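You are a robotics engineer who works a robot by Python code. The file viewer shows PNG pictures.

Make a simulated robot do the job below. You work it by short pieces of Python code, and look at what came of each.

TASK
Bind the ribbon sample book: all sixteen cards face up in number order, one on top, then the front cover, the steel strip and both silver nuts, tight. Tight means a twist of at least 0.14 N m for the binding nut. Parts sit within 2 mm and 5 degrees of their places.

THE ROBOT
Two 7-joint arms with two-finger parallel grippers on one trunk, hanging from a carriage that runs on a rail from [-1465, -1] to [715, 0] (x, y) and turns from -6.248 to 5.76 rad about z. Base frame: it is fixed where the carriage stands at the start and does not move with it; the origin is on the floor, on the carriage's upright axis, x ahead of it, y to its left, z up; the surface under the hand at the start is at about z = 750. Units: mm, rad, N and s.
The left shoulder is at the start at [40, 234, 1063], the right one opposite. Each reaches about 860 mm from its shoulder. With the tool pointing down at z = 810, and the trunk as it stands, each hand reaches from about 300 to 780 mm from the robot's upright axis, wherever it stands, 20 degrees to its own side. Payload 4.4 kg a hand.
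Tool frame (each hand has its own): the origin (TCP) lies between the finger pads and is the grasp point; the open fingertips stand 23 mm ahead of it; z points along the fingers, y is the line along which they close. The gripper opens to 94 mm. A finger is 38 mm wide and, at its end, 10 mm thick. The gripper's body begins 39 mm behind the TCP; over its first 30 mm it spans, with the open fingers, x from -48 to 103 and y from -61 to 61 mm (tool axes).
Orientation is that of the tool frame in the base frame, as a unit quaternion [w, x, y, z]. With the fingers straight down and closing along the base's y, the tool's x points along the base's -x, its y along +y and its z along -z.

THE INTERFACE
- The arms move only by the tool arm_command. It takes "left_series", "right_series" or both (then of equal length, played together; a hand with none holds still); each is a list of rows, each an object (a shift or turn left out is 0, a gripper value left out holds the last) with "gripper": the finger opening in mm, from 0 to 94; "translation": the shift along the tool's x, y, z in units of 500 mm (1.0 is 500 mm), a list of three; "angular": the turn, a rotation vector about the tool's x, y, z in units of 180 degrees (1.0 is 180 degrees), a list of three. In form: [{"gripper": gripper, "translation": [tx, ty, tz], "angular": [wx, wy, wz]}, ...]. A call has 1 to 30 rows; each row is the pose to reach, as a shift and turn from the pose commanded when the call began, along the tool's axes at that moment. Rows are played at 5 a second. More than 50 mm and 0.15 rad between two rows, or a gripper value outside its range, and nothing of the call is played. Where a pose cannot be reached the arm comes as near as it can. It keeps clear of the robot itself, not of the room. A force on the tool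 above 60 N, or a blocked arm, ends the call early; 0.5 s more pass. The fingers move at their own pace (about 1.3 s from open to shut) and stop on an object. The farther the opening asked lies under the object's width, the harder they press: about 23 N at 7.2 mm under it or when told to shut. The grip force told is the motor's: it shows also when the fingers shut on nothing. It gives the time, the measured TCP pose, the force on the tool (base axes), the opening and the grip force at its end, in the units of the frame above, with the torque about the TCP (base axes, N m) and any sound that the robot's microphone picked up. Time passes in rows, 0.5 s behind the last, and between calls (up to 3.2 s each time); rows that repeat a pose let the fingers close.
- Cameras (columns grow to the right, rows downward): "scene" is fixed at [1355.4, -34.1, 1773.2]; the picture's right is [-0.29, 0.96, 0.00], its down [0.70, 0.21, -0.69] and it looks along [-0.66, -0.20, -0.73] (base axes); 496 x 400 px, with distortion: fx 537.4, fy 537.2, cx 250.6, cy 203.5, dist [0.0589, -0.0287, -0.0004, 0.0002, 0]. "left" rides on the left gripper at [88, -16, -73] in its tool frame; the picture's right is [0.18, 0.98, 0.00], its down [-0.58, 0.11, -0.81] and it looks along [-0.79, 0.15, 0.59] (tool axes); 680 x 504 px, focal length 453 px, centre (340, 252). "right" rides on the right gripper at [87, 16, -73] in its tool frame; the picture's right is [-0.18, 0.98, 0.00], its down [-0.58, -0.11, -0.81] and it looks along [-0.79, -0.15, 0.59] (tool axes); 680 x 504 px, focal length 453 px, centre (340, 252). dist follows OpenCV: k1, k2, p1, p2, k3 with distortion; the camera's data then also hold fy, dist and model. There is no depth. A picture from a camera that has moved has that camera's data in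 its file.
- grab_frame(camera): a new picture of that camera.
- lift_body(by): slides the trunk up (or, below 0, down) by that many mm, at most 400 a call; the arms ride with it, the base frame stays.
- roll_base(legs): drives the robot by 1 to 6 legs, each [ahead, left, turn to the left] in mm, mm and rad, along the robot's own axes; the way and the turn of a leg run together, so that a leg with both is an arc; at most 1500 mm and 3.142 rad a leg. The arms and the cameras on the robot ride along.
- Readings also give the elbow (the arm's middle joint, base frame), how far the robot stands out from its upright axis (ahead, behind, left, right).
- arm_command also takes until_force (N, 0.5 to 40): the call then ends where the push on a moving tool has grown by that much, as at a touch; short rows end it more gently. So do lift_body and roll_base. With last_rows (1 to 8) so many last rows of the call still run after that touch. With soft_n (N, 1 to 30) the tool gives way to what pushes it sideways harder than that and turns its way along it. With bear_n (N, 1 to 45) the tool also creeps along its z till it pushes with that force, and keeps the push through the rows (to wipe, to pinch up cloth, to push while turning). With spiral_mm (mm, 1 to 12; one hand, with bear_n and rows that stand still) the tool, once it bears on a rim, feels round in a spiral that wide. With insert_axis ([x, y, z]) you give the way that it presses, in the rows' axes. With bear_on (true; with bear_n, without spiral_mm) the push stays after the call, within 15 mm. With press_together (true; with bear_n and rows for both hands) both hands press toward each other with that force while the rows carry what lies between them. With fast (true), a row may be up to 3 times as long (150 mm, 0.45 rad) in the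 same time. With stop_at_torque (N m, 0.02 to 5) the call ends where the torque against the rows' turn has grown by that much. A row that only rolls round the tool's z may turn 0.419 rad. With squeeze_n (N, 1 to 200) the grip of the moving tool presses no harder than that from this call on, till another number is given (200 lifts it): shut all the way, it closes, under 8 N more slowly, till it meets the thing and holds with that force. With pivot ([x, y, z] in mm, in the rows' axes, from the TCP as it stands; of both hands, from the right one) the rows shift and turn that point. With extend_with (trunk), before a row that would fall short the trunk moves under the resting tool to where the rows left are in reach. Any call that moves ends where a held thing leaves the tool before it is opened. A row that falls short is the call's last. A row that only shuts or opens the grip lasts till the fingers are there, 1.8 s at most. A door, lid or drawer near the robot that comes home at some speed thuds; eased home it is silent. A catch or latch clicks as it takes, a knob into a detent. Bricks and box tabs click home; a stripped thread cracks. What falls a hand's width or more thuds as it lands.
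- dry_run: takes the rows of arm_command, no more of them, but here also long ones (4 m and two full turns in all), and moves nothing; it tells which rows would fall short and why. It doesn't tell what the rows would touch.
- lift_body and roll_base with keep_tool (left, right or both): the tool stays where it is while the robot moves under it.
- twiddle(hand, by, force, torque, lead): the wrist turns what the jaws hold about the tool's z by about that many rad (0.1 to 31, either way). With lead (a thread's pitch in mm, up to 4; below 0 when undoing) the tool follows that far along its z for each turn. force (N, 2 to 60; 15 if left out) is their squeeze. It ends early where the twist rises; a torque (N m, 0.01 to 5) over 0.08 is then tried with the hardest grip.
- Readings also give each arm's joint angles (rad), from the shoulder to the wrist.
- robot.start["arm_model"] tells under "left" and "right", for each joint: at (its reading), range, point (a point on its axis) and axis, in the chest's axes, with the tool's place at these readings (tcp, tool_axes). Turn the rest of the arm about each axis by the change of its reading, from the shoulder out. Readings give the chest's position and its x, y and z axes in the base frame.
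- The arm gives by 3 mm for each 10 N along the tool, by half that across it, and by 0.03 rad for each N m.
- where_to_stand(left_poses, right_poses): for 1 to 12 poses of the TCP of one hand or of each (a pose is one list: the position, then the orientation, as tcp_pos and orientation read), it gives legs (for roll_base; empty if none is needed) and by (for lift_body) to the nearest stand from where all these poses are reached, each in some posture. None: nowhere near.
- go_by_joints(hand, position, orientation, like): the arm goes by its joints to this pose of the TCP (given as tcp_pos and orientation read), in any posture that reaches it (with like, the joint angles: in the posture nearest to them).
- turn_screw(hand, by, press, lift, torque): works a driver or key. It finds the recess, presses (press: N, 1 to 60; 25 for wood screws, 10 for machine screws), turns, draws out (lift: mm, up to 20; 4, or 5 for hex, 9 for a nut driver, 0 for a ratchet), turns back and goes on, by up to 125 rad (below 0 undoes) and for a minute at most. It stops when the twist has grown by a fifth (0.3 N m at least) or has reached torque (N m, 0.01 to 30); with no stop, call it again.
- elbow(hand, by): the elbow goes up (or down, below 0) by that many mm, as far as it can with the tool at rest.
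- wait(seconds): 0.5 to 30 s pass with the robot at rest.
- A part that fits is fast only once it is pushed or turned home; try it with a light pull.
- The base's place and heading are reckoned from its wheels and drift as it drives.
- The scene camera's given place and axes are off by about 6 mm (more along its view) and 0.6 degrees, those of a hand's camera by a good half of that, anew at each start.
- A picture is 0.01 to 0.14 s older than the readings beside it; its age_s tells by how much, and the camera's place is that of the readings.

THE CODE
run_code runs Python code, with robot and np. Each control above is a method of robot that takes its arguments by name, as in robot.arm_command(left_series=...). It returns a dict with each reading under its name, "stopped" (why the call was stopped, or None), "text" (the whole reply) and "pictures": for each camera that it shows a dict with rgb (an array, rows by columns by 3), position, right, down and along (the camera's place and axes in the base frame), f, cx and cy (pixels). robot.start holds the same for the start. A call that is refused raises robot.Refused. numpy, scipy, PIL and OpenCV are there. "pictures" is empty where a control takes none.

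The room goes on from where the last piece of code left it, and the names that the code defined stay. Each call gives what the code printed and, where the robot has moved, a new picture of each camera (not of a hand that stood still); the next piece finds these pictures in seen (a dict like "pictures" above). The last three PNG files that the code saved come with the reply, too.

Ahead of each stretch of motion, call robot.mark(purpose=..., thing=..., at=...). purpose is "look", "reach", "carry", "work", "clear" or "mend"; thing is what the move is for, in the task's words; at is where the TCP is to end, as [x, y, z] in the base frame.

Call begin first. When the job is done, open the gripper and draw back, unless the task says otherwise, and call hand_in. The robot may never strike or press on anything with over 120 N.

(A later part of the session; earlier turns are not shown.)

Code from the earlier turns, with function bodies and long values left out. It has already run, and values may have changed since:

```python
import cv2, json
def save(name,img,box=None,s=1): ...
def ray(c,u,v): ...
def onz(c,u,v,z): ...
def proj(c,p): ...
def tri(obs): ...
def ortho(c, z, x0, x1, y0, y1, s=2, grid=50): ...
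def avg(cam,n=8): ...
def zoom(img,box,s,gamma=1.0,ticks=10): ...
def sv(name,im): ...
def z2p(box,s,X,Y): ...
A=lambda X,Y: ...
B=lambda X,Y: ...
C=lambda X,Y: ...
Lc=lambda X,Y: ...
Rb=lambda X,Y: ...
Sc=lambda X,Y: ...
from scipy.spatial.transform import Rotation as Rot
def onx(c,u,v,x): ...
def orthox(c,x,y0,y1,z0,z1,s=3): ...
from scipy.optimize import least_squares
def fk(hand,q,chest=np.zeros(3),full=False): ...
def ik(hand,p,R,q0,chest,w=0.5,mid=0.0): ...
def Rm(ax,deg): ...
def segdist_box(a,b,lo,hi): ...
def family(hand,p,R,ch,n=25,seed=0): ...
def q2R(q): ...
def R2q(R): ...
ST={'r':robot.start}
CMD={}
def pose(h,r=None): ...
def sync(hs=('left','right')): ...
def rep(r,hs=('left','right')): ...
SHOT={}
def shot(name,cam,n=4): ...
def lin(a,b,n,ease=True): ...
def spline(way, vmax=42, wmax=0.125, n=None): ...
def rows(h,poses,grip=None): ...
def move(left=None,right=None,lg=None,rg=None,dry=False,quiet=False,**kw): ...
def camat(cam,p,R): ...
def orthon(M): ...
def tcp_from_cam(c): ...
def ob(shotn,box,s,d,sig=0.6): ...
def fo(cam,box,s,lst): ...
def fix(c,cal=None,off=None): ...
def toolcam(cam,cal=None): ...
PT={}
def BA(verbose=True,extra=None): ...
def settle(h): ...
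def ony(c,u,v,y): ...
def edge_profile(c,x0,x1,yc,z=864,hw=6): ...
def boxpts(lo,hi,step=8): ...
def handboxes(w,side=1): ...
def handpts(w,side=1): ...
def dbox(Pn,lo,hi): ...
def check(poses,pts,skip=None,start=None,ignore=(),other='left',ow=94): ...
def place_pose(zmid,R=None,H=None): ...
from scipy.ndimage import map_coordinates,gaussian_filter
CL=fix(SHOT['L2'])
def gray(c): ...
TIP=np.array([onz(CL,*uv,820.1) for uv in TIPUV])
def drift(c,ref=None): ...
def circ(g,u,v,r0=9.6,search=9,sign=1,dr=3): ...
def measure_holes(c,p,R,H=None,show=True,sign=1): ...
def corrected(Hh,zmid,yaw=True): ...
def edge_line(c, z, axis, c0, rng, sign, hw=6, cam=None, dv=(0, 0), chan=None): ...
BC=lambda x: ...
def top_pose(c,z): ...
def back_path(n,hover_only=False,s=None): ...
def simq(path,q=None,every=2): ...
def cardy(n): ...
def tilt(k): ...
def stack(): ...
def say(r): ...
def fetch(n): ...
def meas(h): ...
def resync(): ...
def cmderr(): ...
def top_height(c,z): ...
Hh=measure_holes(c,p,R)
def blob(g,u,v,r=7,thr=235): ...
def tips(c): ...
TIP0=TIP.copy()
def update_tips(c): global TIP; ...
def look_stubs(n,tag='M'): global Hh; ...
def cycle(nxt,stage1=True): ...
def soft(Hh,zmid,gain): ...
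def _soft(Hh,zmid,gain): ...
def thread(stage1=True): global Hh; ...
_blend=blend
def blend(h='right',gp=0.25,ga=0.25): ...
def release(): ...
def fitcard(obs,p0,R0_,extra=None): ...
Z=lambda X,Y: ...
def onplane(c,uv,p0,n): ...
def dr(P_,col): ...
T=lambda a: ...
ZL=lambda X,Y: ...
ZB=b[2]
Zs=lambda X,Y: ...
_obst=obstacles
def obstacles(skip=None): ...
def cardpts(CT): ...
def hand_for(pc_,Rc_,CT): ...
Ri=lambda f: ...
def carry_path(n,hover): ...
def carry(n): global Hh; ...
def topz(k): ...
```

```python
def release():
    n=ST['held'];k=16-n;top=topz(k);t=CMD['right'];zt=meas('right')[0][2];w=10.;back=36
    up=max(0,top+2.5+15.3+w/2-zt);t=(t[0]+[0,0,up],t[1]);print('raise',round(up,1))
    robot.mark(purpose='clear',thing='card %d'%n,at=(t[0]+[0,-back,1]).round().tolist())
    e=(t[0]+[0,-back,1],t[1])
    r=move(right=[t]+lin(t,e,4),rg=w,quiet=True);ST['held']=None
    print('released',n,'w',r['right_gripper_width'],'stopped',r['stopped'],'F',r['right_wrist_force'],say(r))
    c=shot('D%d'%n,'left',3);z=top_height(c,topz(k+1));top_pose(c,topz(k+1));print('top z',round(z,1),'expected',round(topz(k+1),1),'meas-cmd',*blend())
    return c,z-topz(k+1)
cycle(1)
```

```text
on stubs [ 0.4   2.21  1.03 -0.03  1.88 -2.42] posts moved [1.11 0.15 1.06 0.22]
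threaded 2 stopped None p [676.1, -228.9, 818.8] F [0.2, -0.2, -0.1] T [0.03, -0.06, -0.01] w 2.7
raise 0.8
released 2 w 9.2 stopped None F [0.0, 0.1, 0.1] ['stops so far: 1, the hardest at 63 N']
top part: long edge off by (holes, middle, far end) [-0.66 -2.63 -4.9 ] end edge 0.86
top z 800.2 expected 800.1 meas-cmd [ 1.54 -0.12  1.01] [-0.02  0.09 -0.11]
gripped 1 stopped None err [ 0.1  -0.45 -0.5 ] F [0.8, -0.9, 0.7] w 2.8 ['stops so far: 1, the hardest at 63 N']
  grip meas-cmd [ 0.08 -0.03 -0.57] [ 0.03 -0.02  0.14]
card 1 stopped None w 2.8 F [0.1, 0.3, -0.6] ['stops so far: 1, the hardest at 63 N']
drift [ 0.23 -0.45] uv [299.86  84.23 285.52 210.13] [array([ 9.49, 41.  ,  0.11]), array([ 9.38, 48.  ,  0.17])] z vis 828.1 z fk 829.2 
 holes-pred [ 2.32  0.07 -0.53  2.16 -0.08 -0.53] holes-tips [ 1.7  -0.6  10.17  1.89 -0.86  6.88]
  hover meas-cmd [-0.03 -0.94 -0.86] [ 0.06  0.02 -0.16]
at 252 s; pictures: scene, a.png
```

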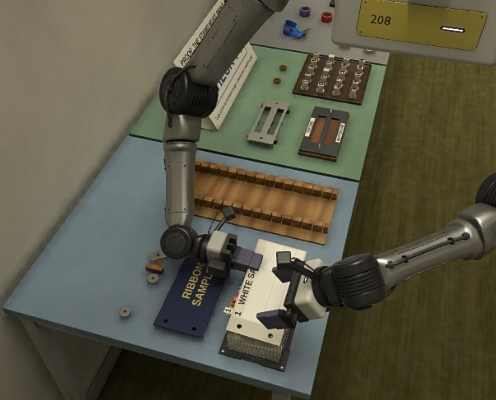

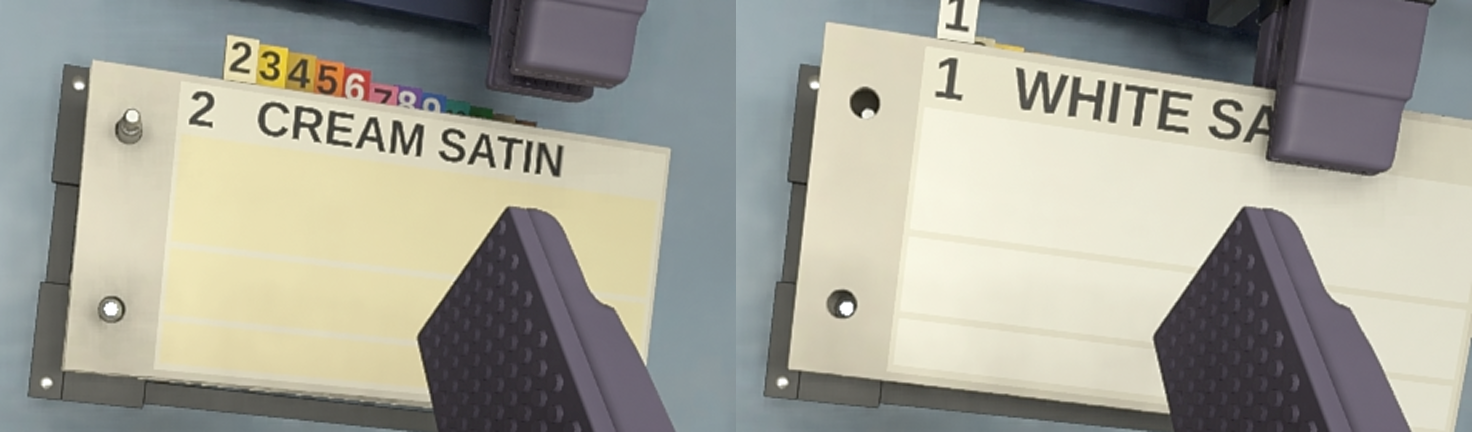

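```python
if thread():
    t=CMD['right'];zt=meas('right')[0][2];dz=820.0-zt;print(zt)
    robot.mark(purpose='clear',thing='card 1',at=(t[0]+[0,-36,0]).round().tolist())
    r=move(right=[t]+[(t[0]+[0,-b,min(0,dz)*f],t[1]) for b,f in((6,.5),(15,1),(26,1),(37,0))],rg=9,quiet=True);ST['held']=None;ST['placed']=16
    print(r['stopped'],r['right_wrist_force'],say(r))
    c=shot('D1','left',4);z=top_height(c,topz(16));top_pose(c,topz(16));print('top z',round(z,1),'expected',round(topz(16),1),'meas-cmd',*blend());update_tips(c);print(TIP-TIP0)
    sv('a.png',zoom(c['rgb'],(220,0,680,290),3,0.8,0));cR=shot('RD1','right',4);sv('b.png',zoom(cR['rgb'],(0,0,480,340),2.6,0.55,0))
```

```text
on stubs [-0.86  0.43  0.64 -1.2   0.28 -2.74] posts moved [1.1  0.16 1.05 0.22]
threaded 1 stopped None p [676.3, -228.9, 822.4] F [-1.0, -0.5, -0.4] T [0.0, 0.0, -0.07] w 2.8
822.6526256323089
None [0.2, -0.2, -0.5] ['stops so far: 1, the hardest at 63 N']
top part: long edge off by (holes, middle, far end) [-0.83 -2.81 -5.07] end edge 0.88
top z 803.4 expected 803.3 meas-cmd [-0.95  2.55  0.93] [-0.02  0.06  0.35]
[[1.16 0.16 0.  ]
 [1.08 0.11 0.  ]]
at 256 s; pictures: scene, right, a.png, b.png
```

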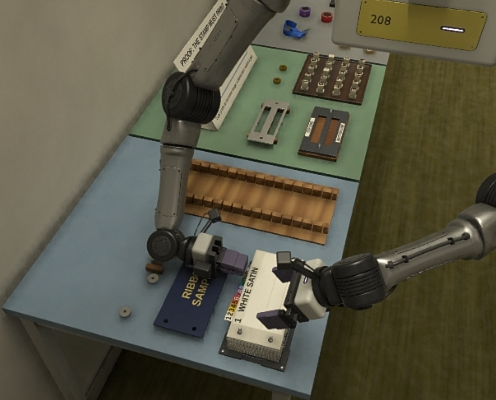

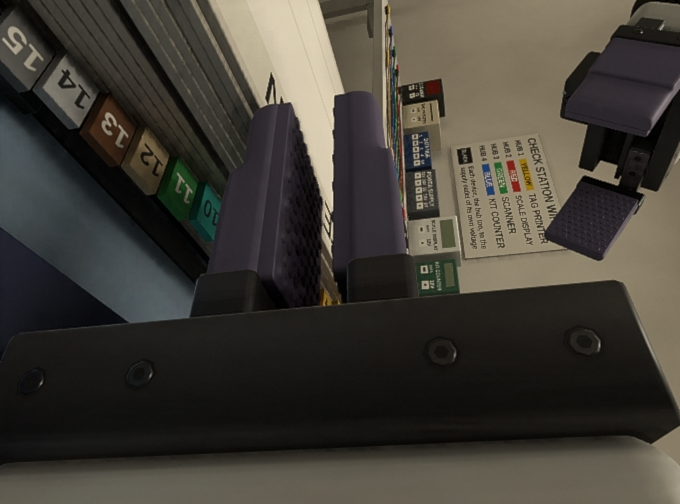

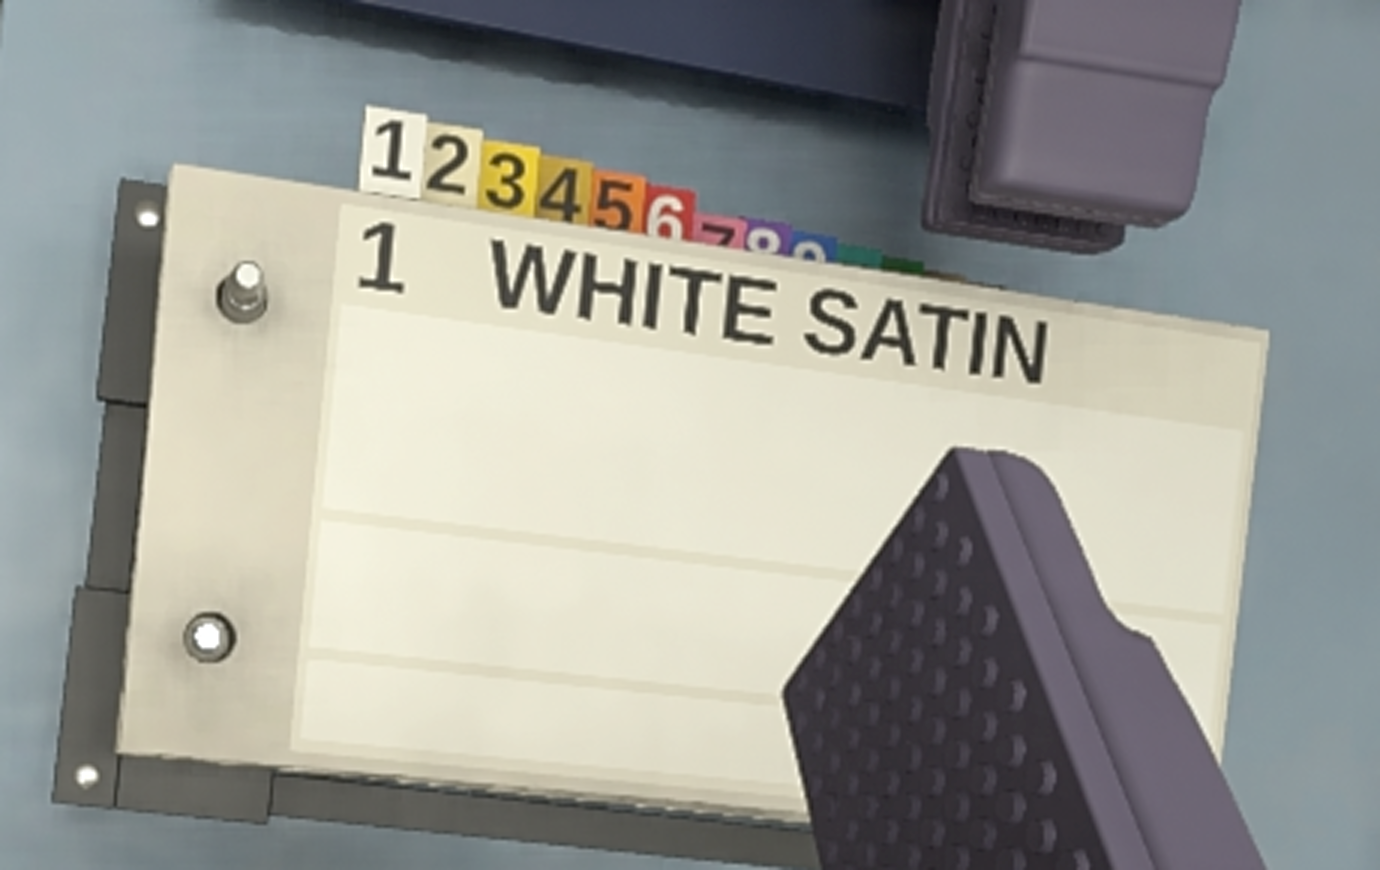

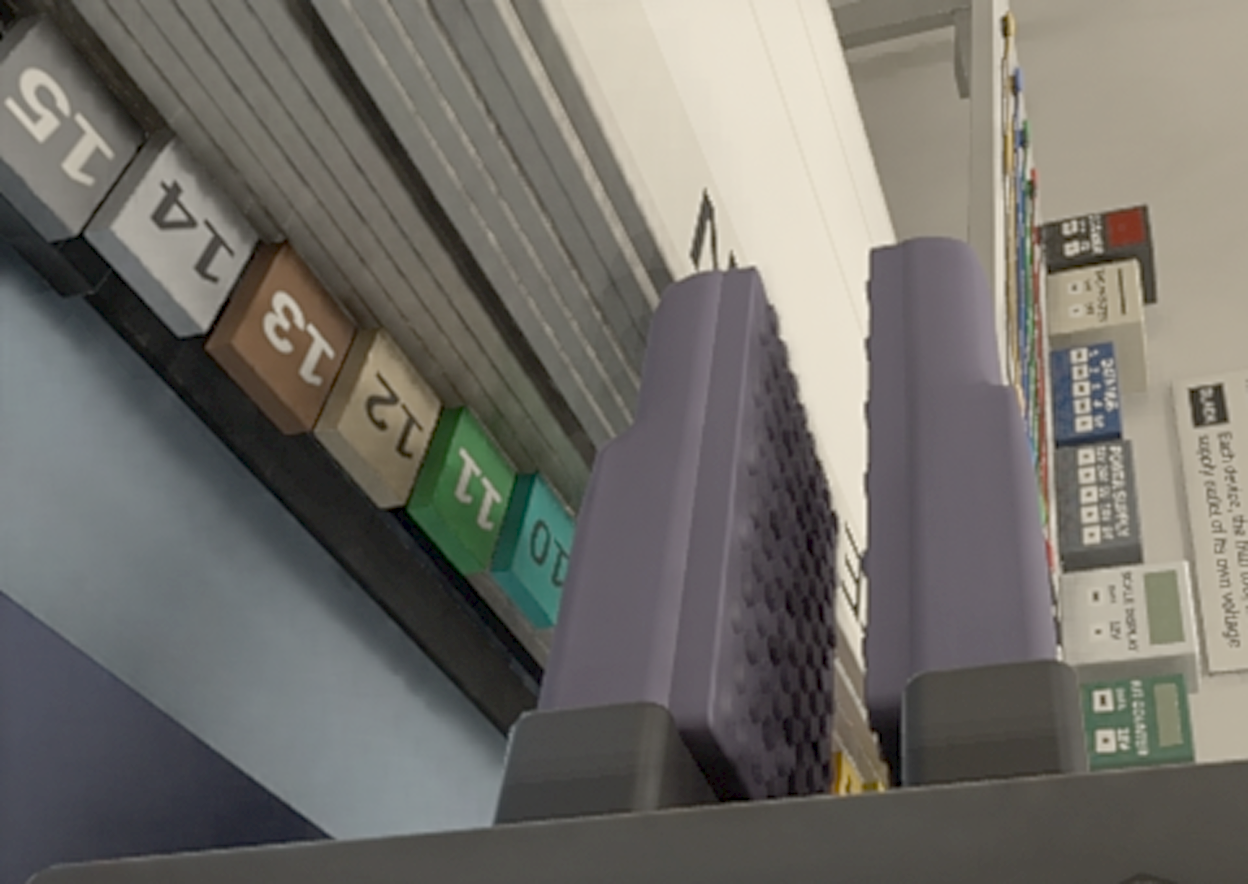

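```python
c=SHOT['D1'];dv=drift(c);cl=dict(CL,cx=CL['cx']+dv[0],cy=CL['cy']+dv[1],rgb=c['rgb'])
fR=fix(SHOT['RD1'])
def tabx(n): return 826.0+1.1-(509.5-351-12.4*(12-n))
def col_edge(cam,z,xs,y0,hw=6):
    im=cam['rgb'].astype(float);ys=np.arange(y0-hw,y0+hw,.1);acc=0
    for x in xs:
        uv=proj(cam,np.c_[np.full_like(ys,x),ys,np.full_like(ys,z)])
        acc=acc+np.stack([map_coordinates(im[...,k],[uv[:,1],uv[:,0]],order=1) for k in range(3)],1)
    d=np.linalg.norm(np.gradient(gaussian_filter(acc,(3,0)),axis=0),axis=1);return ys[d.argmax()]
for n in range(1,11): print(n,round(tabx(n),1),round(col_edge(cl,topz(17-n),tabx(n)+np.arange(-3,4),-247.5,4.5),1))
ims=[]
for n in range(10,16):
    im=ortho(dict(fR,rgb=(255*(fR['rgb']/255.)**.55).astype(np.uint8)),topz(17-n),tabx(n)-9,tabx(n)+9,-256,-220,12,0)
    for y in range(-255,-220,5): cv2.putText(im,str(y),(int((y+256)*12)-14,10),0,.35,(255,255,0));cv2.line(im,(int((y+256)*12),12),(int((y+256)*12),216),(255,255,0),1)
    ims.append(im)
sv('a.png',np.vstack([np.hstack(ims[:3]),np.hstack(ims[3:])]))
print('table edge',onz(CL,212,75,749.4),onz(CL,190,295,749.4))
```

```text
1 805.0 -246.4
2 792.6 -244.9
3 780.2 -244.8
4 767.8 -247.4
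5 755.4 -246.0
6 743.0 -246.0
7 730.6 -243.5
8 718.2 -245.4
9 705.8 -245.6
10 693.4 -243.6
table edge [ 885.63 -229.71  749.4 ] [884.44 -82.68 749.4 ]
at 256 s; pictures: a.png
```

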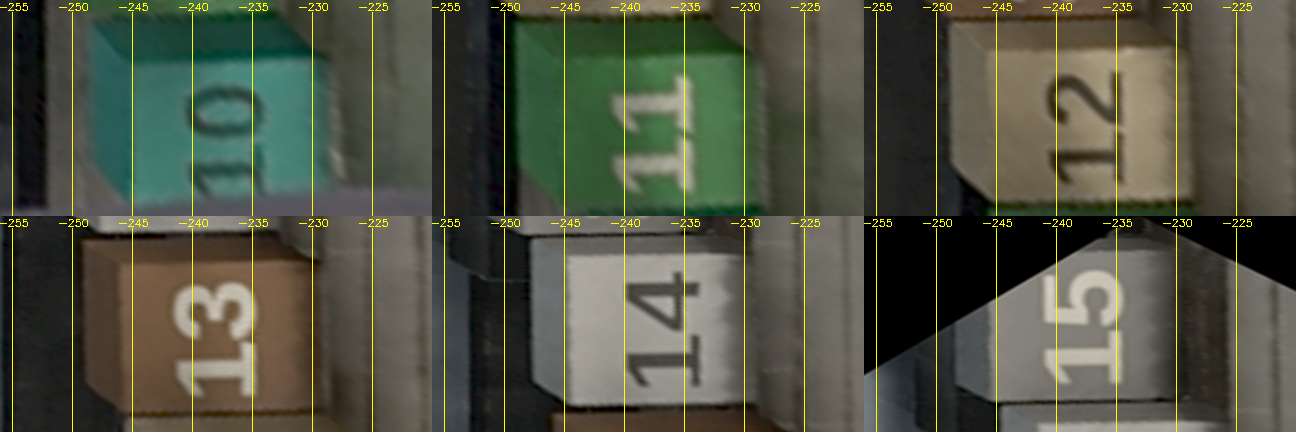

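```python
def Rzx(z,x):
    z=np.array(z,float);x=np.array(x,float);return np.array([x,np.cross(z,x),z]).T
for sx in (1,-1):
    RS=Rzx((0,0,-1),(0,sx,0));RC=Rm('y',10)@Rzx((1,0,0),(0,sx,0))
    s=CMD['right'];rv=Rot.from_matrix(s[1]@RS.T).as_rotvec();Ri=lambda f:Rot.from_rotvec(rv*f).as_matrix()@RS
    path=spline([s,(s[0]+[-4,-8,20],Ri(.88)),(np.array([645,-278,852.]),Ri(.4)),(np.array([630,-262,832.]),RS),(np.array([630,-260,791.]),RS)],wmax=.135)
    print(sx,len(path),check(path,handpts(2),None,s));q=simq(path,every=4)
    s2=path[-1];rv=Rot.from_matrix(s2[1]@RC.T).as_rotvec();Ri=lambda f:Rot.from_rotvec(rv*f).as_matrix()@RC
    p2=spline([s2,(np.array([620,-268,835.]),Ri(.92)),(np.array([590,-315,850.]),Ri(.35)),(np.array([578,-339,815.]),RC),(np.array([580,-339,800.]),RC)],wmax=.135)
    print(check(p2,handpts(70),None,s2));q=simq(p2,q,4)
    q=simq(lin((np.array([604,-339,850.]),RC),(np.array([604,-174,825.]),Rm('y',4)@Rzx((1,0,0),(0,sx,0))),3),q,1)
```

```text
1 18 {'cover': (5.3, 17), 'table': (18.5, 17), 'jig': (14.0, 17), 'posts': (131.4, 0), 'rackbase': (93.2, 0), 'stack': (0.0, 16), 'left': (89.5, 15)}
[ 675. -268.  828.] [ 0.16  0.65 -0.77  0.97  2.49 -1.37 -0.67] 0.0 [ 450. -442. 1083.] 83
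[ 664. -276.  848.] [ 0.01  0.89 -0.82  1.46  2.45 -0.73 -0.22] 0.0 [ 403. -512. 1136.] 96
[ 648. -278.  852.] [ 0.23  1.08 -1.22  1.77  1.5  -0.21  1.16] 0.0 [ 434. -551. 1193.] 118
[ 637. -274.  850.] [-0.01  0.94 -0.84  1.92  0.65 -0.85  2.13] 0.0 [ 396. -523. 1148.] 149
[ 630. -261.  807.] [ 0.05  0.75 -0.88  1.79  0.53 -1.25  2.4 ] 0.0 [ 415. -470. 1098.] 133
[ 630. -260.  791.] [ 0.06  0.72 -0.88  1.73  0.52 -1.21  2.38] 0.0 [ 415. -463. 1092.] 121
{'cover': (8.5, 0), 'table': (1.7, 12), 'jig': (19.0, 0), 'posts': (147.5, 0), 'rackbase': (0.0, 12), 'stack': (0.0, 0), 'left': (93.6, 0)}
[ 627. -262.  807.] [ 0.04  0.76 -0.87  1.8   0.49 -1.22  2.41] 0.0 [ 409. -473. 1099.] 129
[ 602. -293.  847.] [-0.28  0.89 -0.74  2.02 -0.1  -0.91  2.71] 0.0 [ 330. -511. 1138.] 114
[ 587. -321.  848.] [-0.7   0.45 -0.15  1.86 -1.02 -0.26  3.  ] 0.0 [ 183. -394. 1109.] 56
[ 580. -339.  800.] [-0.51 -0.12  0.47  1.43 -0.8   0.69  2.31] 0.0 [ 219. -205. 1048.] 0
[ 604. -290.  843.] [-0.56 -0.19  0.38  1.62 -0.86  0.58  2.33] 0.0 [ 207. -174. 1059.] 0
[ 604. -223.  832.] [-0.54 -0.34  0.38  1.56 -0.85  0.67  2.16] 0.0 [ 221. -121. 1066.] 0
[ 604. -174.  825.] [-0.53 -0.4   0.34  1.49 -0.78  0.72  2.  ] 0.0 [ 229.  -97. 1071.] 0
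-1 19 {'cover': (5.3, 18), 'table': (18.5, 18), 'jig': (14.0, 18), 'posts': (131.9, 0), 'rackbase': (92.0, 0), 'stack': (0.0, 17), 'left': (96.5, 16)}
[ 675. -268.  827.] [ 0.19  0.63 -0.79  0.93  2.45 -1.43 -0.73] 0.0 [ 460. -437. 1082.] 89
[ 665. -276.  847.] [ 0.23  0.79 -0.88  1.23  2.16 -1.29 -0.79] 0.0 [ 462. -482. 1118.] 141
[ 650. -278.  852.] [ 0.28  0.89 -0.99  1.5   1.77 -1.15 -0.77] 0.0 [ 466. -509. 1147.] 177
[ 639. -275.  851.] [ 0.33  0.94 -1.11  1.74  1.25 -1.09 -0.64] 0.0 [ 470. -520. 1161.] 190
[ 630. -264.  837.] [ 0.32  0.9  -1.22  1.88  0.65 -1.17 -0.52] 0.0 [ 469. -508. 1147.] 162
[ 630. -260.  791.] [ 0.3   0.82 -1.25  1.73  0.6  -1.09 -0.55] 0.0 [ 470. -487. 1125.] 128
{'cover': (8.5, 0), 'table': (1.7, 12), 'jig': (19.0, 0), 'posts': (147.5, 0), 'rackbase': (0.0, 12), 'stack': (0.0, 0), 'left': (100.2, 0)}
[ 627. -262.  807.] [ 0.29  0.85 -1.24  1.8   0.56 -1.11 -0.52] 0.0 [ 464. -497. 1133.] 133
[ 602. -293.  847.] [ 0.02  1.01 -1.15  2.02 -0.16 -0.94 -0.13] 0.0 [ 395. -536. 1165.] 114
[ 587. -321.  848.] [-0.23  0.98 -1.06  1.86 -1.1  -0.92  0.48] 0.0 [ 341. -530. 1159.] 56
[ 580. -339.  800.] [-0.19  0.8  -1.13  1.43 -1.65 -1.15  0.96] 0.0 [ 338. -484. 1110.] 0
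[ 604. -290.  843.] [-0.19  0.8  -1.11  1.62 -1.58 -1.14  0.76] 0.0 [ 341. -483. 1109.] 0
[ 604. -223.  832.] [-0.16  0.65 -1.13  1.56 -1.63 -1.17  0.68] 0.0 [ 340. -437. 1074.] 0
[ 604. -174.  825.] [-0.15  0.53 -1.15  1.49 -1.67 -1.2   0.65] 0.0 [ 342. -399. 1052.] 0
at 256 s; pictures: none, as the robot has not moved
```

```python
def obstacles(skip=None):
    O=_obst(skip);k=ST.get('placed',16)
    O['stack']=[((610,-235.5,750),(843,-117,ST.get('top',topz(k))+0.3))]+[((tabx(n)-6,-250,topz(16-n)),(tabx(n)+6,-230,topz(17-n))) for n in range(1,17)]
    O['rackbase']=[((305,-510,749),(515,-90,755)),((339,-510,749),(358,-90,ZB)),((464,-510,749),(480,-90,ZB))]
    O['bits']=[((714,-460,749),(742,-432,760)),((812,-482,749),(840,-454,760)),((600,-482,749),(616,-434,763)),((690,-482,749),(708,-434,763)),((605,-480,749),(675,-398,758))]
    if ST.get('cover_gone'): O['cover']=[((640,-395,750),(815,-284,763.5))]
    return O
RS=Rzx((0,0,-1),(0,-1,0))
s=CMD['right'];rv=Rot.from_matrix(s[1]@RS.T).as_rotvec();Ri=lambda f:Rot.from_rotvec(rv*f).as_matrix()@RS
pre=(np.array([630,-261,792.]),RS)
path=spline([s,(s[0]+[-4,-8,20],Ri(.88)),(np.array([645,-278,852.]),Ri(.4)),(np.array([630,-264,836.]),RS),(np.array([630,-261,815.]),RS),pre],wmax=.135)
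print(len(path),check(path,handpts(2),None,s))
robot.mark(purpose='reach',thing='the stack of cards, to square it',at=pre[0].tolist())
r=move(right=path,rg=0);print(_blend('right',0.5,0.5))
cR=shot('Q0','right',4);cL=shot('QL0','left',3)
sv('a.png',zoom(cR['rgb'],(0,0,680,340),2.2,0.6,20))
```

```text
19 {'cover': (4.8, 18), 'table': (19.5, 18), 'jig': (15.0, 18), 'posts': (132.0, 0), 'rackbase': (92.0, 0), 'stack': (6.5, 17), 'bits': (29.4, 0), 'left': (97.8, 16)}
t 260.2 stopped: None
  right p [ 632.4 -260.7  790.1] F [-0.2  0.2 -0.5] T [ 0.   -0.04  0.  ] w 0.2 gf 17.0 elb [ 471. -489. 1127.] q [ 0.3   0.82 -1.25  1.73  0.6  -1.09 -0.55]
  > right joints allow a turn about the tool's z of: [4.887, -3.316]
  > stops so far: 1, the hardest at 63 N
  err right [ 2.4  0.3 -1.9] [ 0.08  0.08 -0.  ]
(array([ 1.23,  0.07, -1.57]), array([ 0.07,  0.1 , -0.07]))
at 260 s; pictures: scene, right, a.png
```

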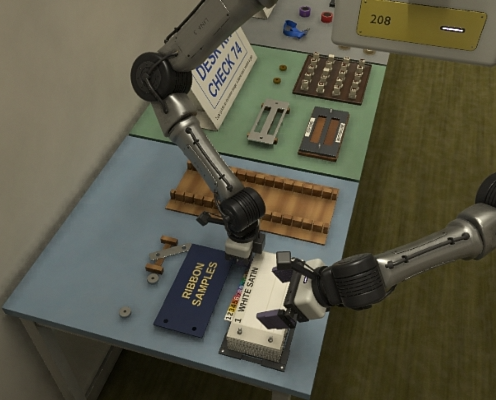

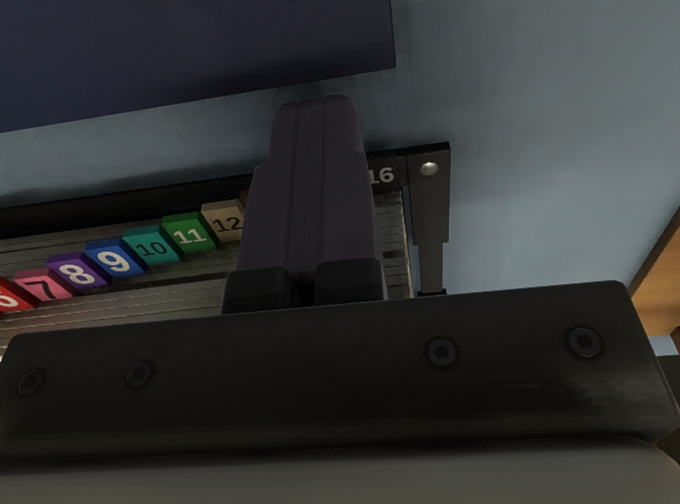

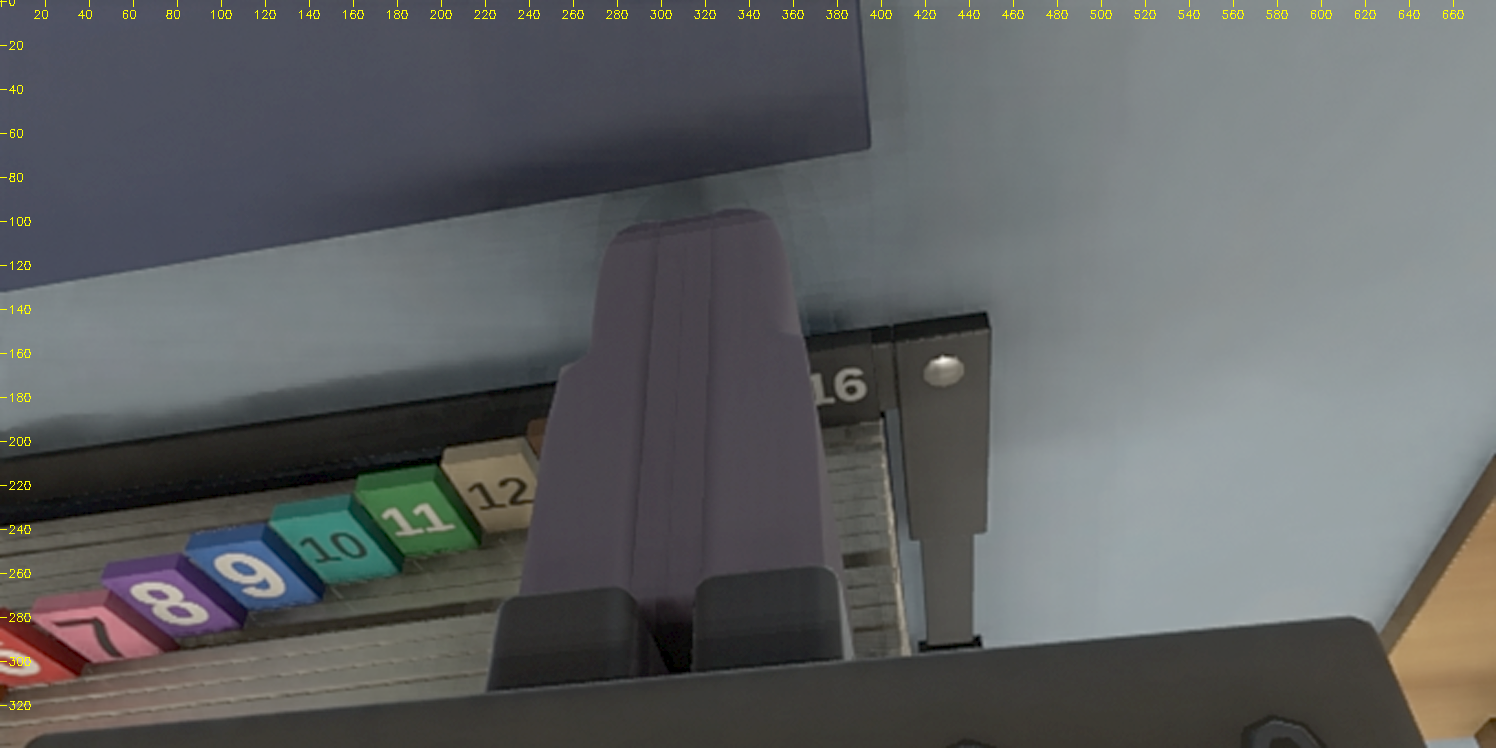

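```python
fR=fix(cR);j=onz(fR,*z2p((0,0),2.2,943,370),PT['j2'][2]+0.8);print(j,j-PT['j2'],onz(fR,*z2p((0,0),2.2,871,149),766.15),PT['cc3'])
def tabview(fR,ns,s=10):
    ims=[];g=dict(fR,rgb=(255*(fR['rgb']/255.)**.5).astype(np.uint8))
    for n in ns:
        im=ortho(g,topz(17-n),tabx(n)-9,tabx(n)+9,-256,-220,s,0)
        for y in range(-255,-220,5): cv2.putText(im,str(y),(int((y+256)*s)-14,10),0,.35,(255,255,0));cv2.line(im,(int((y+256)*s),12),(int((y+256)*s),25),(255,255,0),1)
        cv2.line(im,(int(11*s),0),(int(11*s),18*s),(0,255,0),1);ims.append(im)
    while len(ims)%4: ims.append(ims[0]*0)
    return np.vstack([np.hstack(ims[i:i+4]) for i in range(0,len(ims),4)])
sv('a.png',tabview(fR,[6,7,8,9,10,11,12,16]))
im=ortho(dict(fR,rgb=(255*(fR['rgb']/255.)**.4).astype(np.uint8)),752.6,595,740,-255,-215,8,10);sv('b.png',cv2.rotate(im,cv2.ROTATE_90_CLOCKWISE))
print(meas('right')[0],tcp_from_cam(cR)[0])
```

```text
[ 601.19 -235.87  752.31] [-2.12  1.42  0.8 ] [ 609.29 -283.01  766.15] [ 611.51 -284.67  766.14]
[ 631.23 -260.93  790.43] [ 630.06 -261.16  790.76]
at 260 s; pictures: a.png, b.png
```

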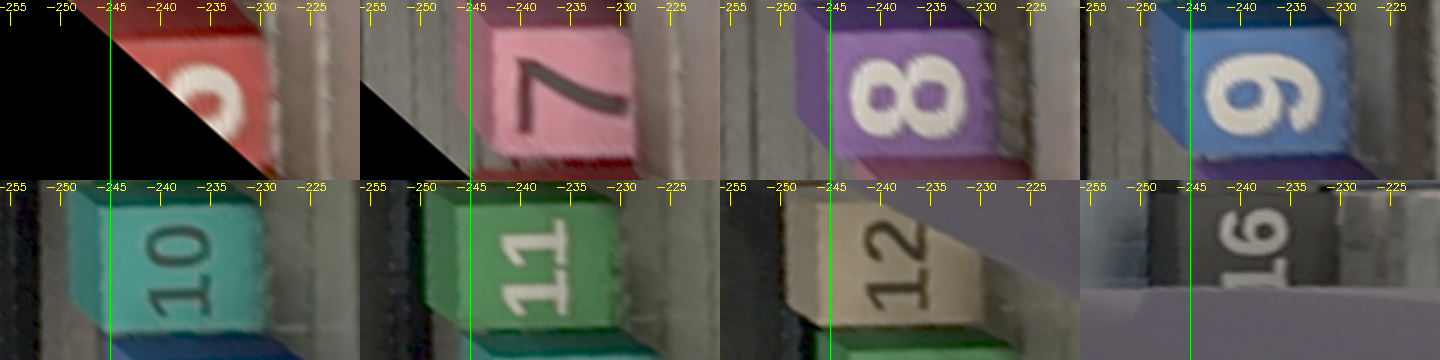

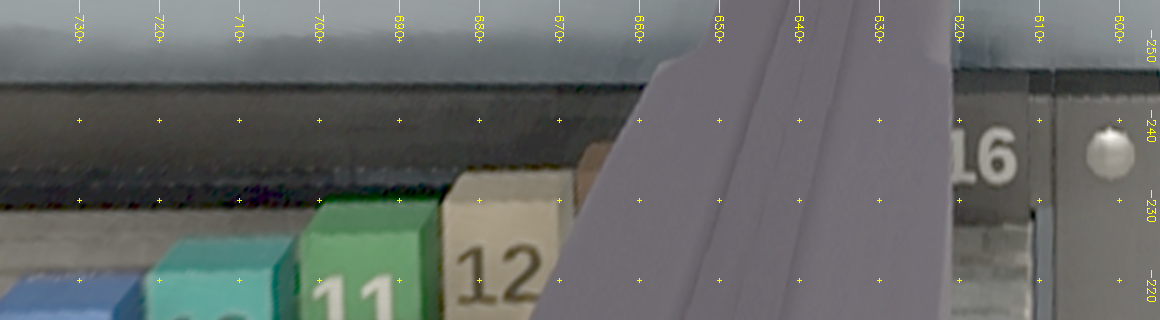

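```python
s=CMD['right'];t=(s[0]+[-1,13.0,0.8],s[1])
robot.mark(purpose='work',thing='the stack of cards, squaring it',at=t[0].round().tolist())
r=move(right=lin(s,t,5,False),until_force=10)
cL=shot('QL1','left',4);cR=shot('Q1','right',4)
def top_pose2(c,z,x0=615,x1=835,y0=-230,sg=1,hw=4):
    dv=drift(c);xs=[x for x in np.arange(x0,x1,3) if abs(x-tabx(1))>9]
    a=edge_line(c,z,1,y0,np.array(xs),sg,hw,dv=dv);print('long edge off by (holes, middle, far end)',np.array([a(x)+55-BC(x) for x in(826,726,611)]))
top_pose2(cL,803.3,715);update_tips(cL);print(TIP-TIP0)
sv('a.png',zoom(cL['rgb'],(220,0,680,290),3,0.8,0));sv('b.png',zoom(cR['rgb'],(0,0,680,340),2.2,0.55,20))
```

```text
t 261.7 stopped: None
  right p [ 628.1 -249.4  794. ] F [-1.5 -2.7  0.3] T [-0.04  0.04  0.06] w 0.2 gf 16.9 elb [ 473. -481. 1118.] q [ 0.3   0.8  -1.25  1.74  0.58 -1.12 -0.53]
  > right joints allow a turn about the tool's z of: [4.712, -3.316]
  > stops so far: 1, the hardest at 63 N
  err right [-1.52 -1.43  1.99] [-0.03  0.11  0.03]
long edge off by (holes, middle, far end) [-0.33  1.12  2.8 ]
[[1.07 0.3  0.  ]
 [1.1  0.35 0.  ]]
at 262 s; pictures: scene, right, a.png, b.png
```

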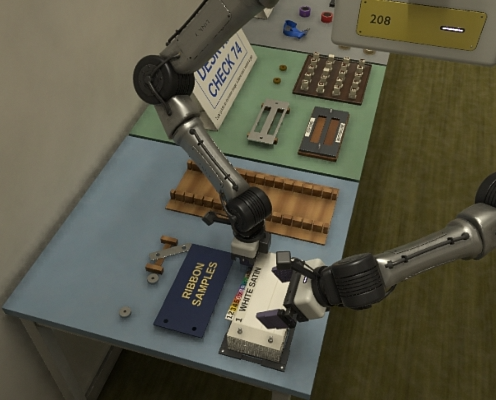

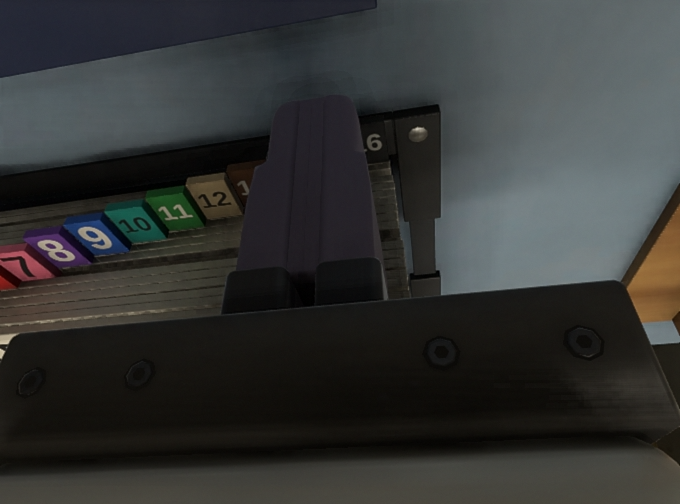

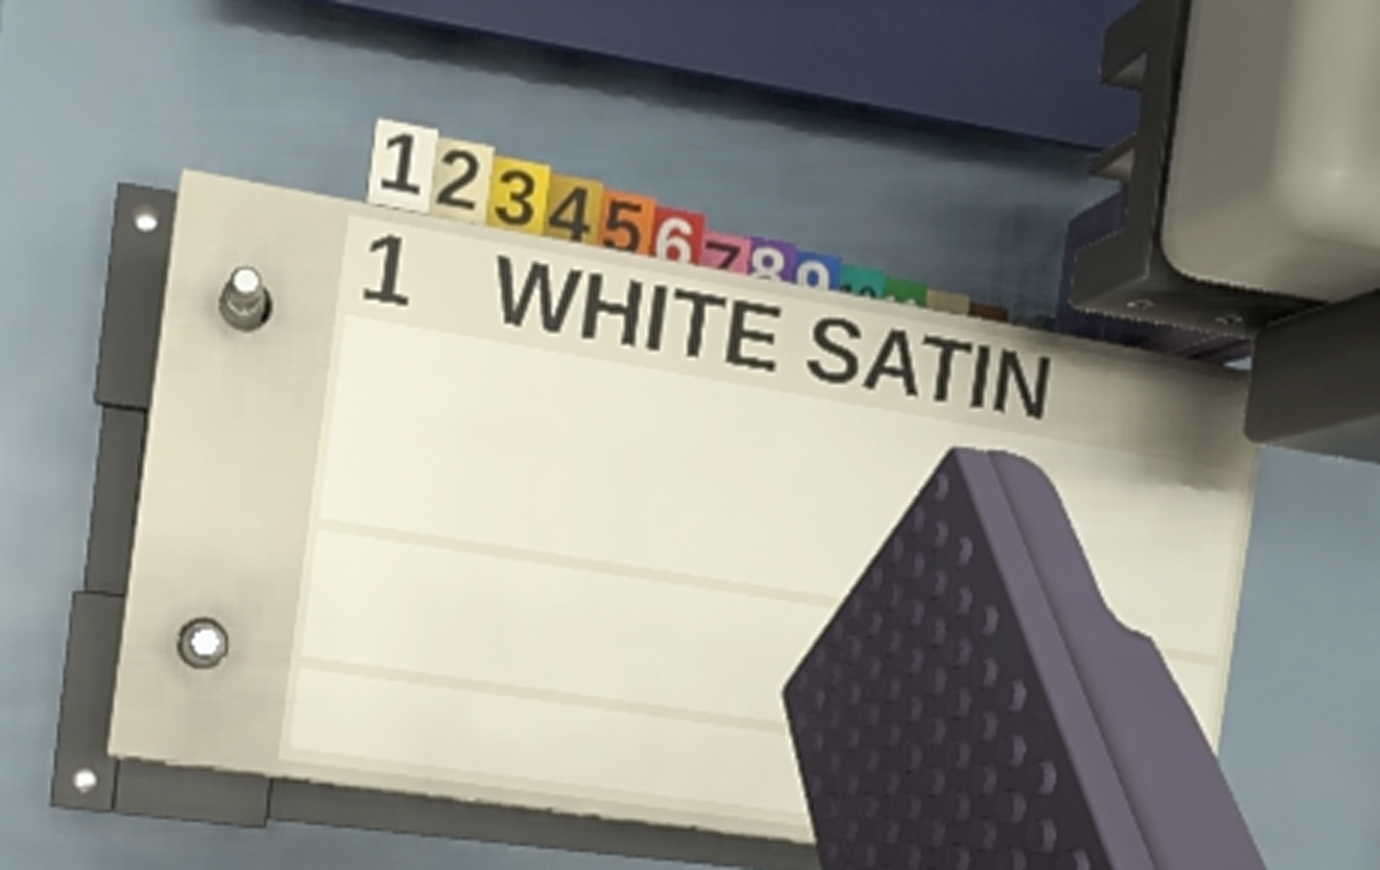

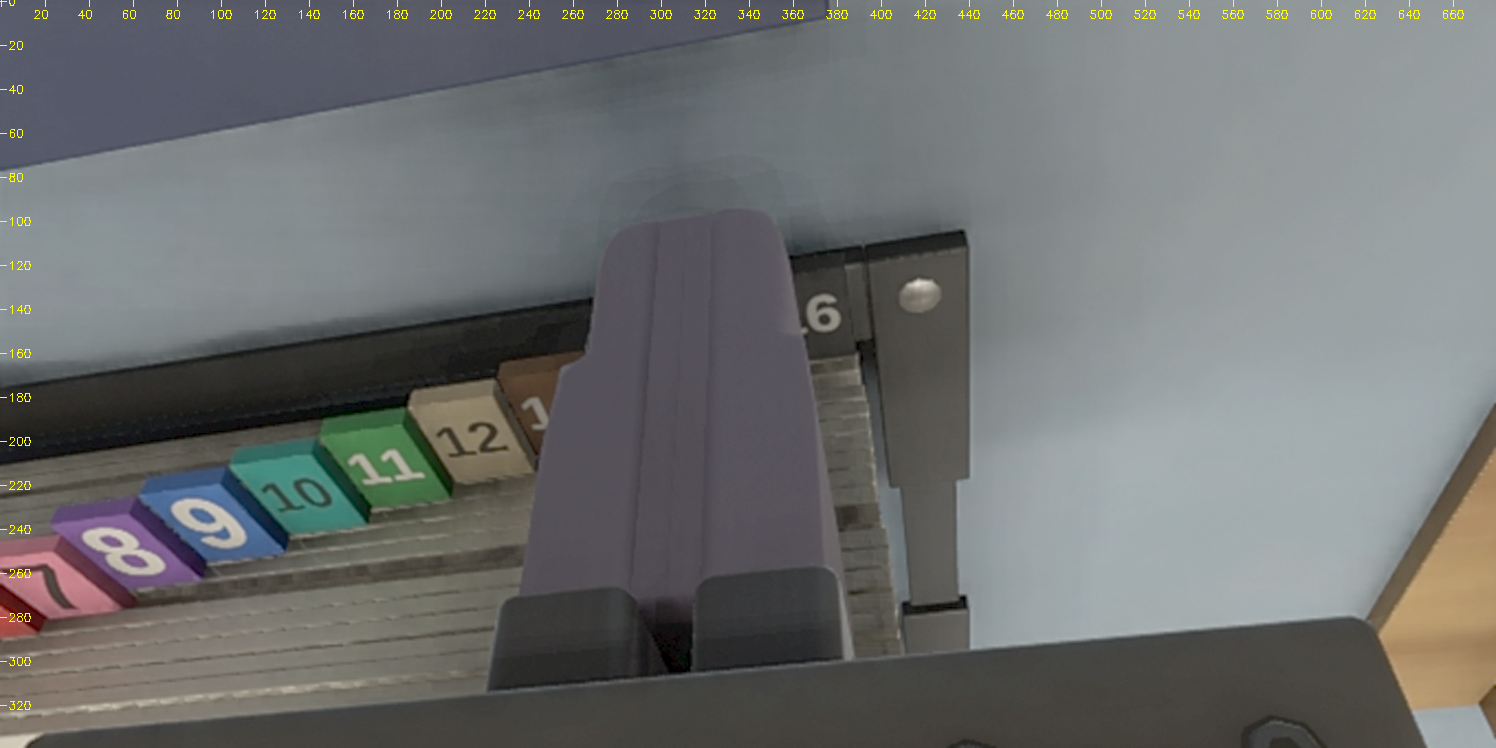

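```python
cL=shot('QL1b','left',10);cR=shot('Q1b','right',10)
def leftcam(c):
    dv=drift(c);return dict(CL,cx=CL['cx']+dv[0],cy=CL['cy']+dv[1],rgb=c['rgb'])
def anchor(cam,obs):
    # shift the camera so that known points fall on their pixels
    f=lambda d:np.r_[np.concatenate([proj(dict(cam,position=cam['position']+d),P_)-uv for P_,uv in obs])/0.8,d/2.0]
    d=least_squares(f,np.zeros(3)).x;print('anchor',d,f(d)[:-3].round(1));return dict(cam,position=cam['position']+d)
def tabview(fR,ns,s=10,gam=.5):
    ims=[];g=dict(fR,rgb=(255*(fR['rgb']/255.)**gam).astype(np.uint8))
    for n in ns:
        im=ortho(g,topz(17-n),tabx(n)-8,tabx(n)+8,-252,-226,s,0)
        for y in range(-250,-226,5): cv2.putText(im,str(y),(int((y+252)*s)-14,10),0,.35,(255,255,0));cv2.line(im,(int((y+252)*s),12),(int((y+252)*s),25),(255,255,0),1)
        cv2.line(im,(int(7*s),0),(int(7*s),16*s),(0,255,0),1);cv2.putText(im,str(n),(2,16*s-6),0,.6,(255,255,255),2);ims.append(im)
    while len(ims)%5: ims.append(ims[0]*0)
    return np.vstack([np.hstack(ims[i:i+5]) for i in range(0,len(ims),5)])
sv('a.png',tabview(leftcam(cL),range(1,15),11,.8))
fR=anchor(fix(cR),[(PT['j2']+[0,0,.8],np.array(z2p((0,0),2.2,920,295))),(PT['cc3'],np.array(z2p((0,0),2.2,827,17)))])
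sv('b.png',tabview(fR,[7,8,9,10,11,12,13,16],11))
sv('c.png',zoom(cR['rgb'],(340,100,460,300),7,0.5))
```

```text
anchor [ 1.93 -0.74 -0.64] [-0.8  0.2  0.5 -0.2]
at 262 s; pictures: a.png, b.png, c.png
```

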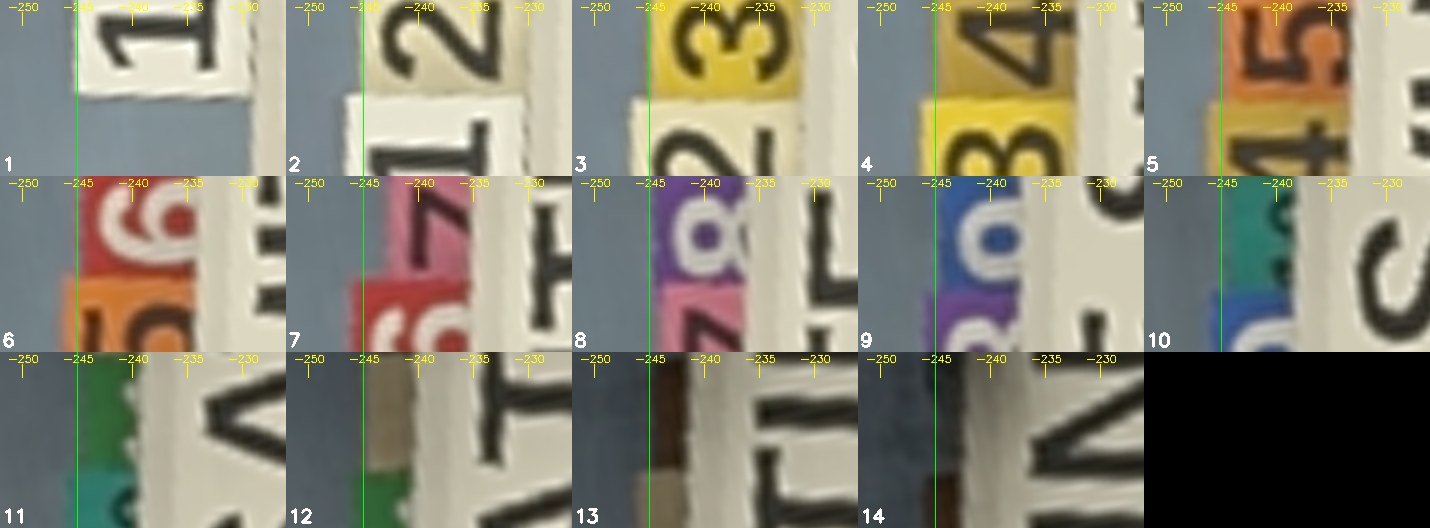

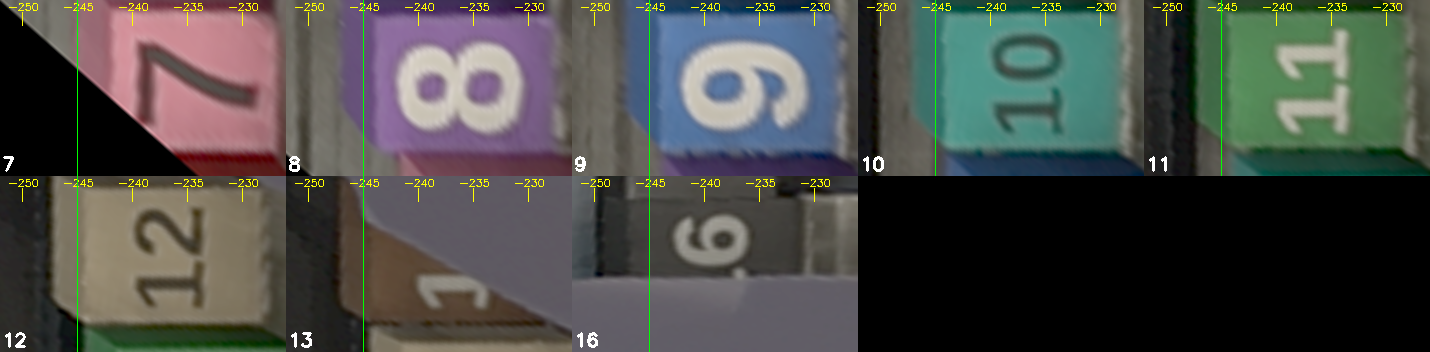

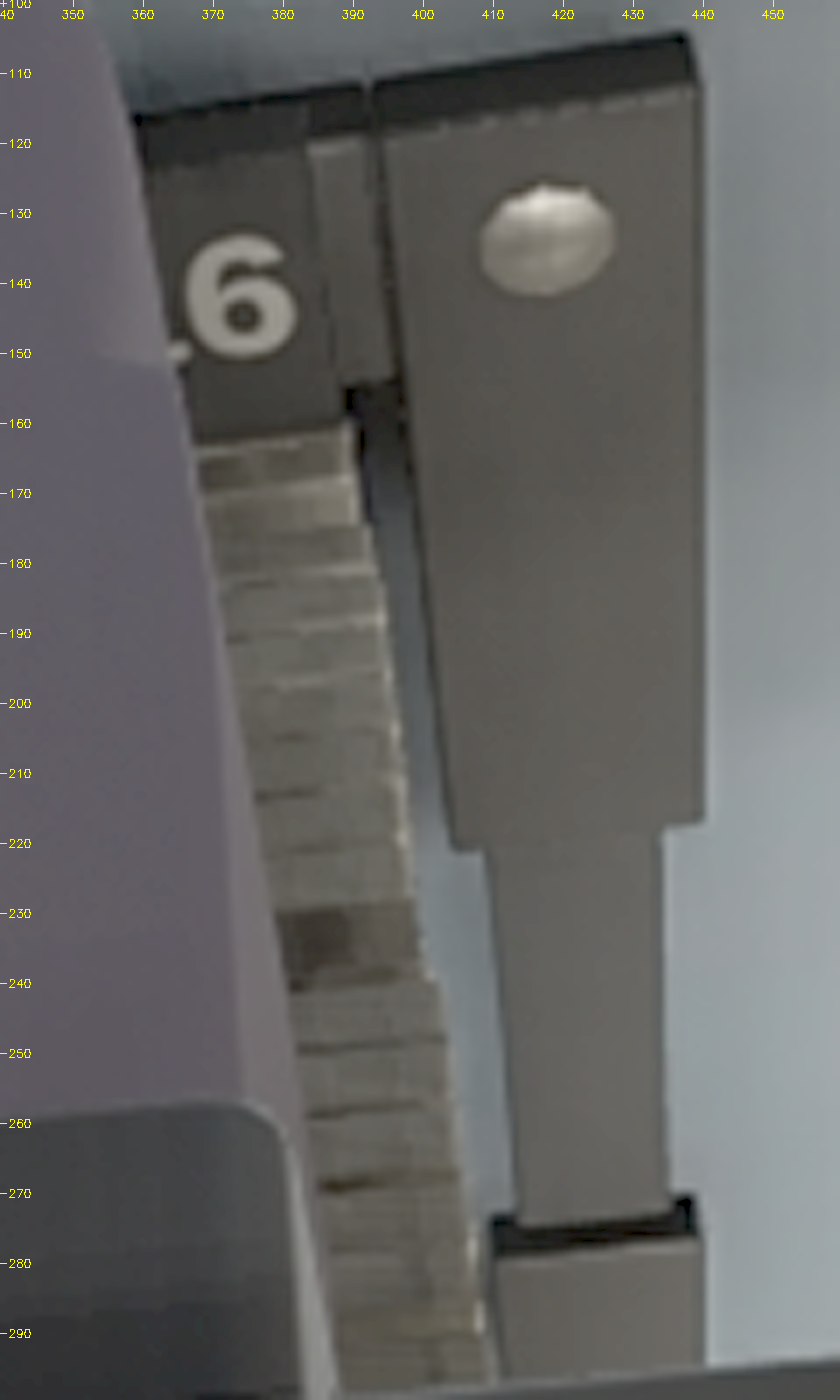

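```python
LV=CMD['left']
p,R=meas('left');print(p-LV[0],np.degrees(Rot.from_matrix(R@LV[1].T).as_rotvec()))
preL=(np.array([740,-91,790.]),RS)
s=LV;rv=Rot.from_matrix(s[1]@RS.T).as_rotvec();Ri=lambda f:Rot.from_rotvec(rv*f).as_matrix()@RS
pathL=spline([s,(np.array([765,-102,880.]),Ri(.3)),(np.array([742,-90,835.]),RS),preL],wmax=.13)
print(len(pathL),check(pathL+[(preL[0]+[0,-8,0],RS)],handpts(2,-1),None,s,other='right',ow=2),check(pathL[:5],handpts(94,-1),None,s,other='right',ow=2))
move(left=pathL+[(preL[0]+[0,-11,0],RS)],dry=True)
```

```text
[-0.28  1.35  0.56] [-0.04 -0.21 -0.35]
10 {'cover': (111.5, 10), 'table': (17.5, 9), 'jig': (13.0, 9), 'posts': (37.7, 10), 'rackbase': (191.8, 9), 'stack': (0.0, 10), 'bits': (220.0, 10), 'right': (57.4, 10)} {'cover': (188.2, 4), 'table': (115.3, 4), 'jig': (111.0, 4), 'posts': (56.4, 4), 'rackbase': (229.1, 4), 'stack': (64.2, 4), 'bits': (294.0, 4), 'right': (82.9, 4)}
every row is in reach
at 262 s; pictures: scene
```

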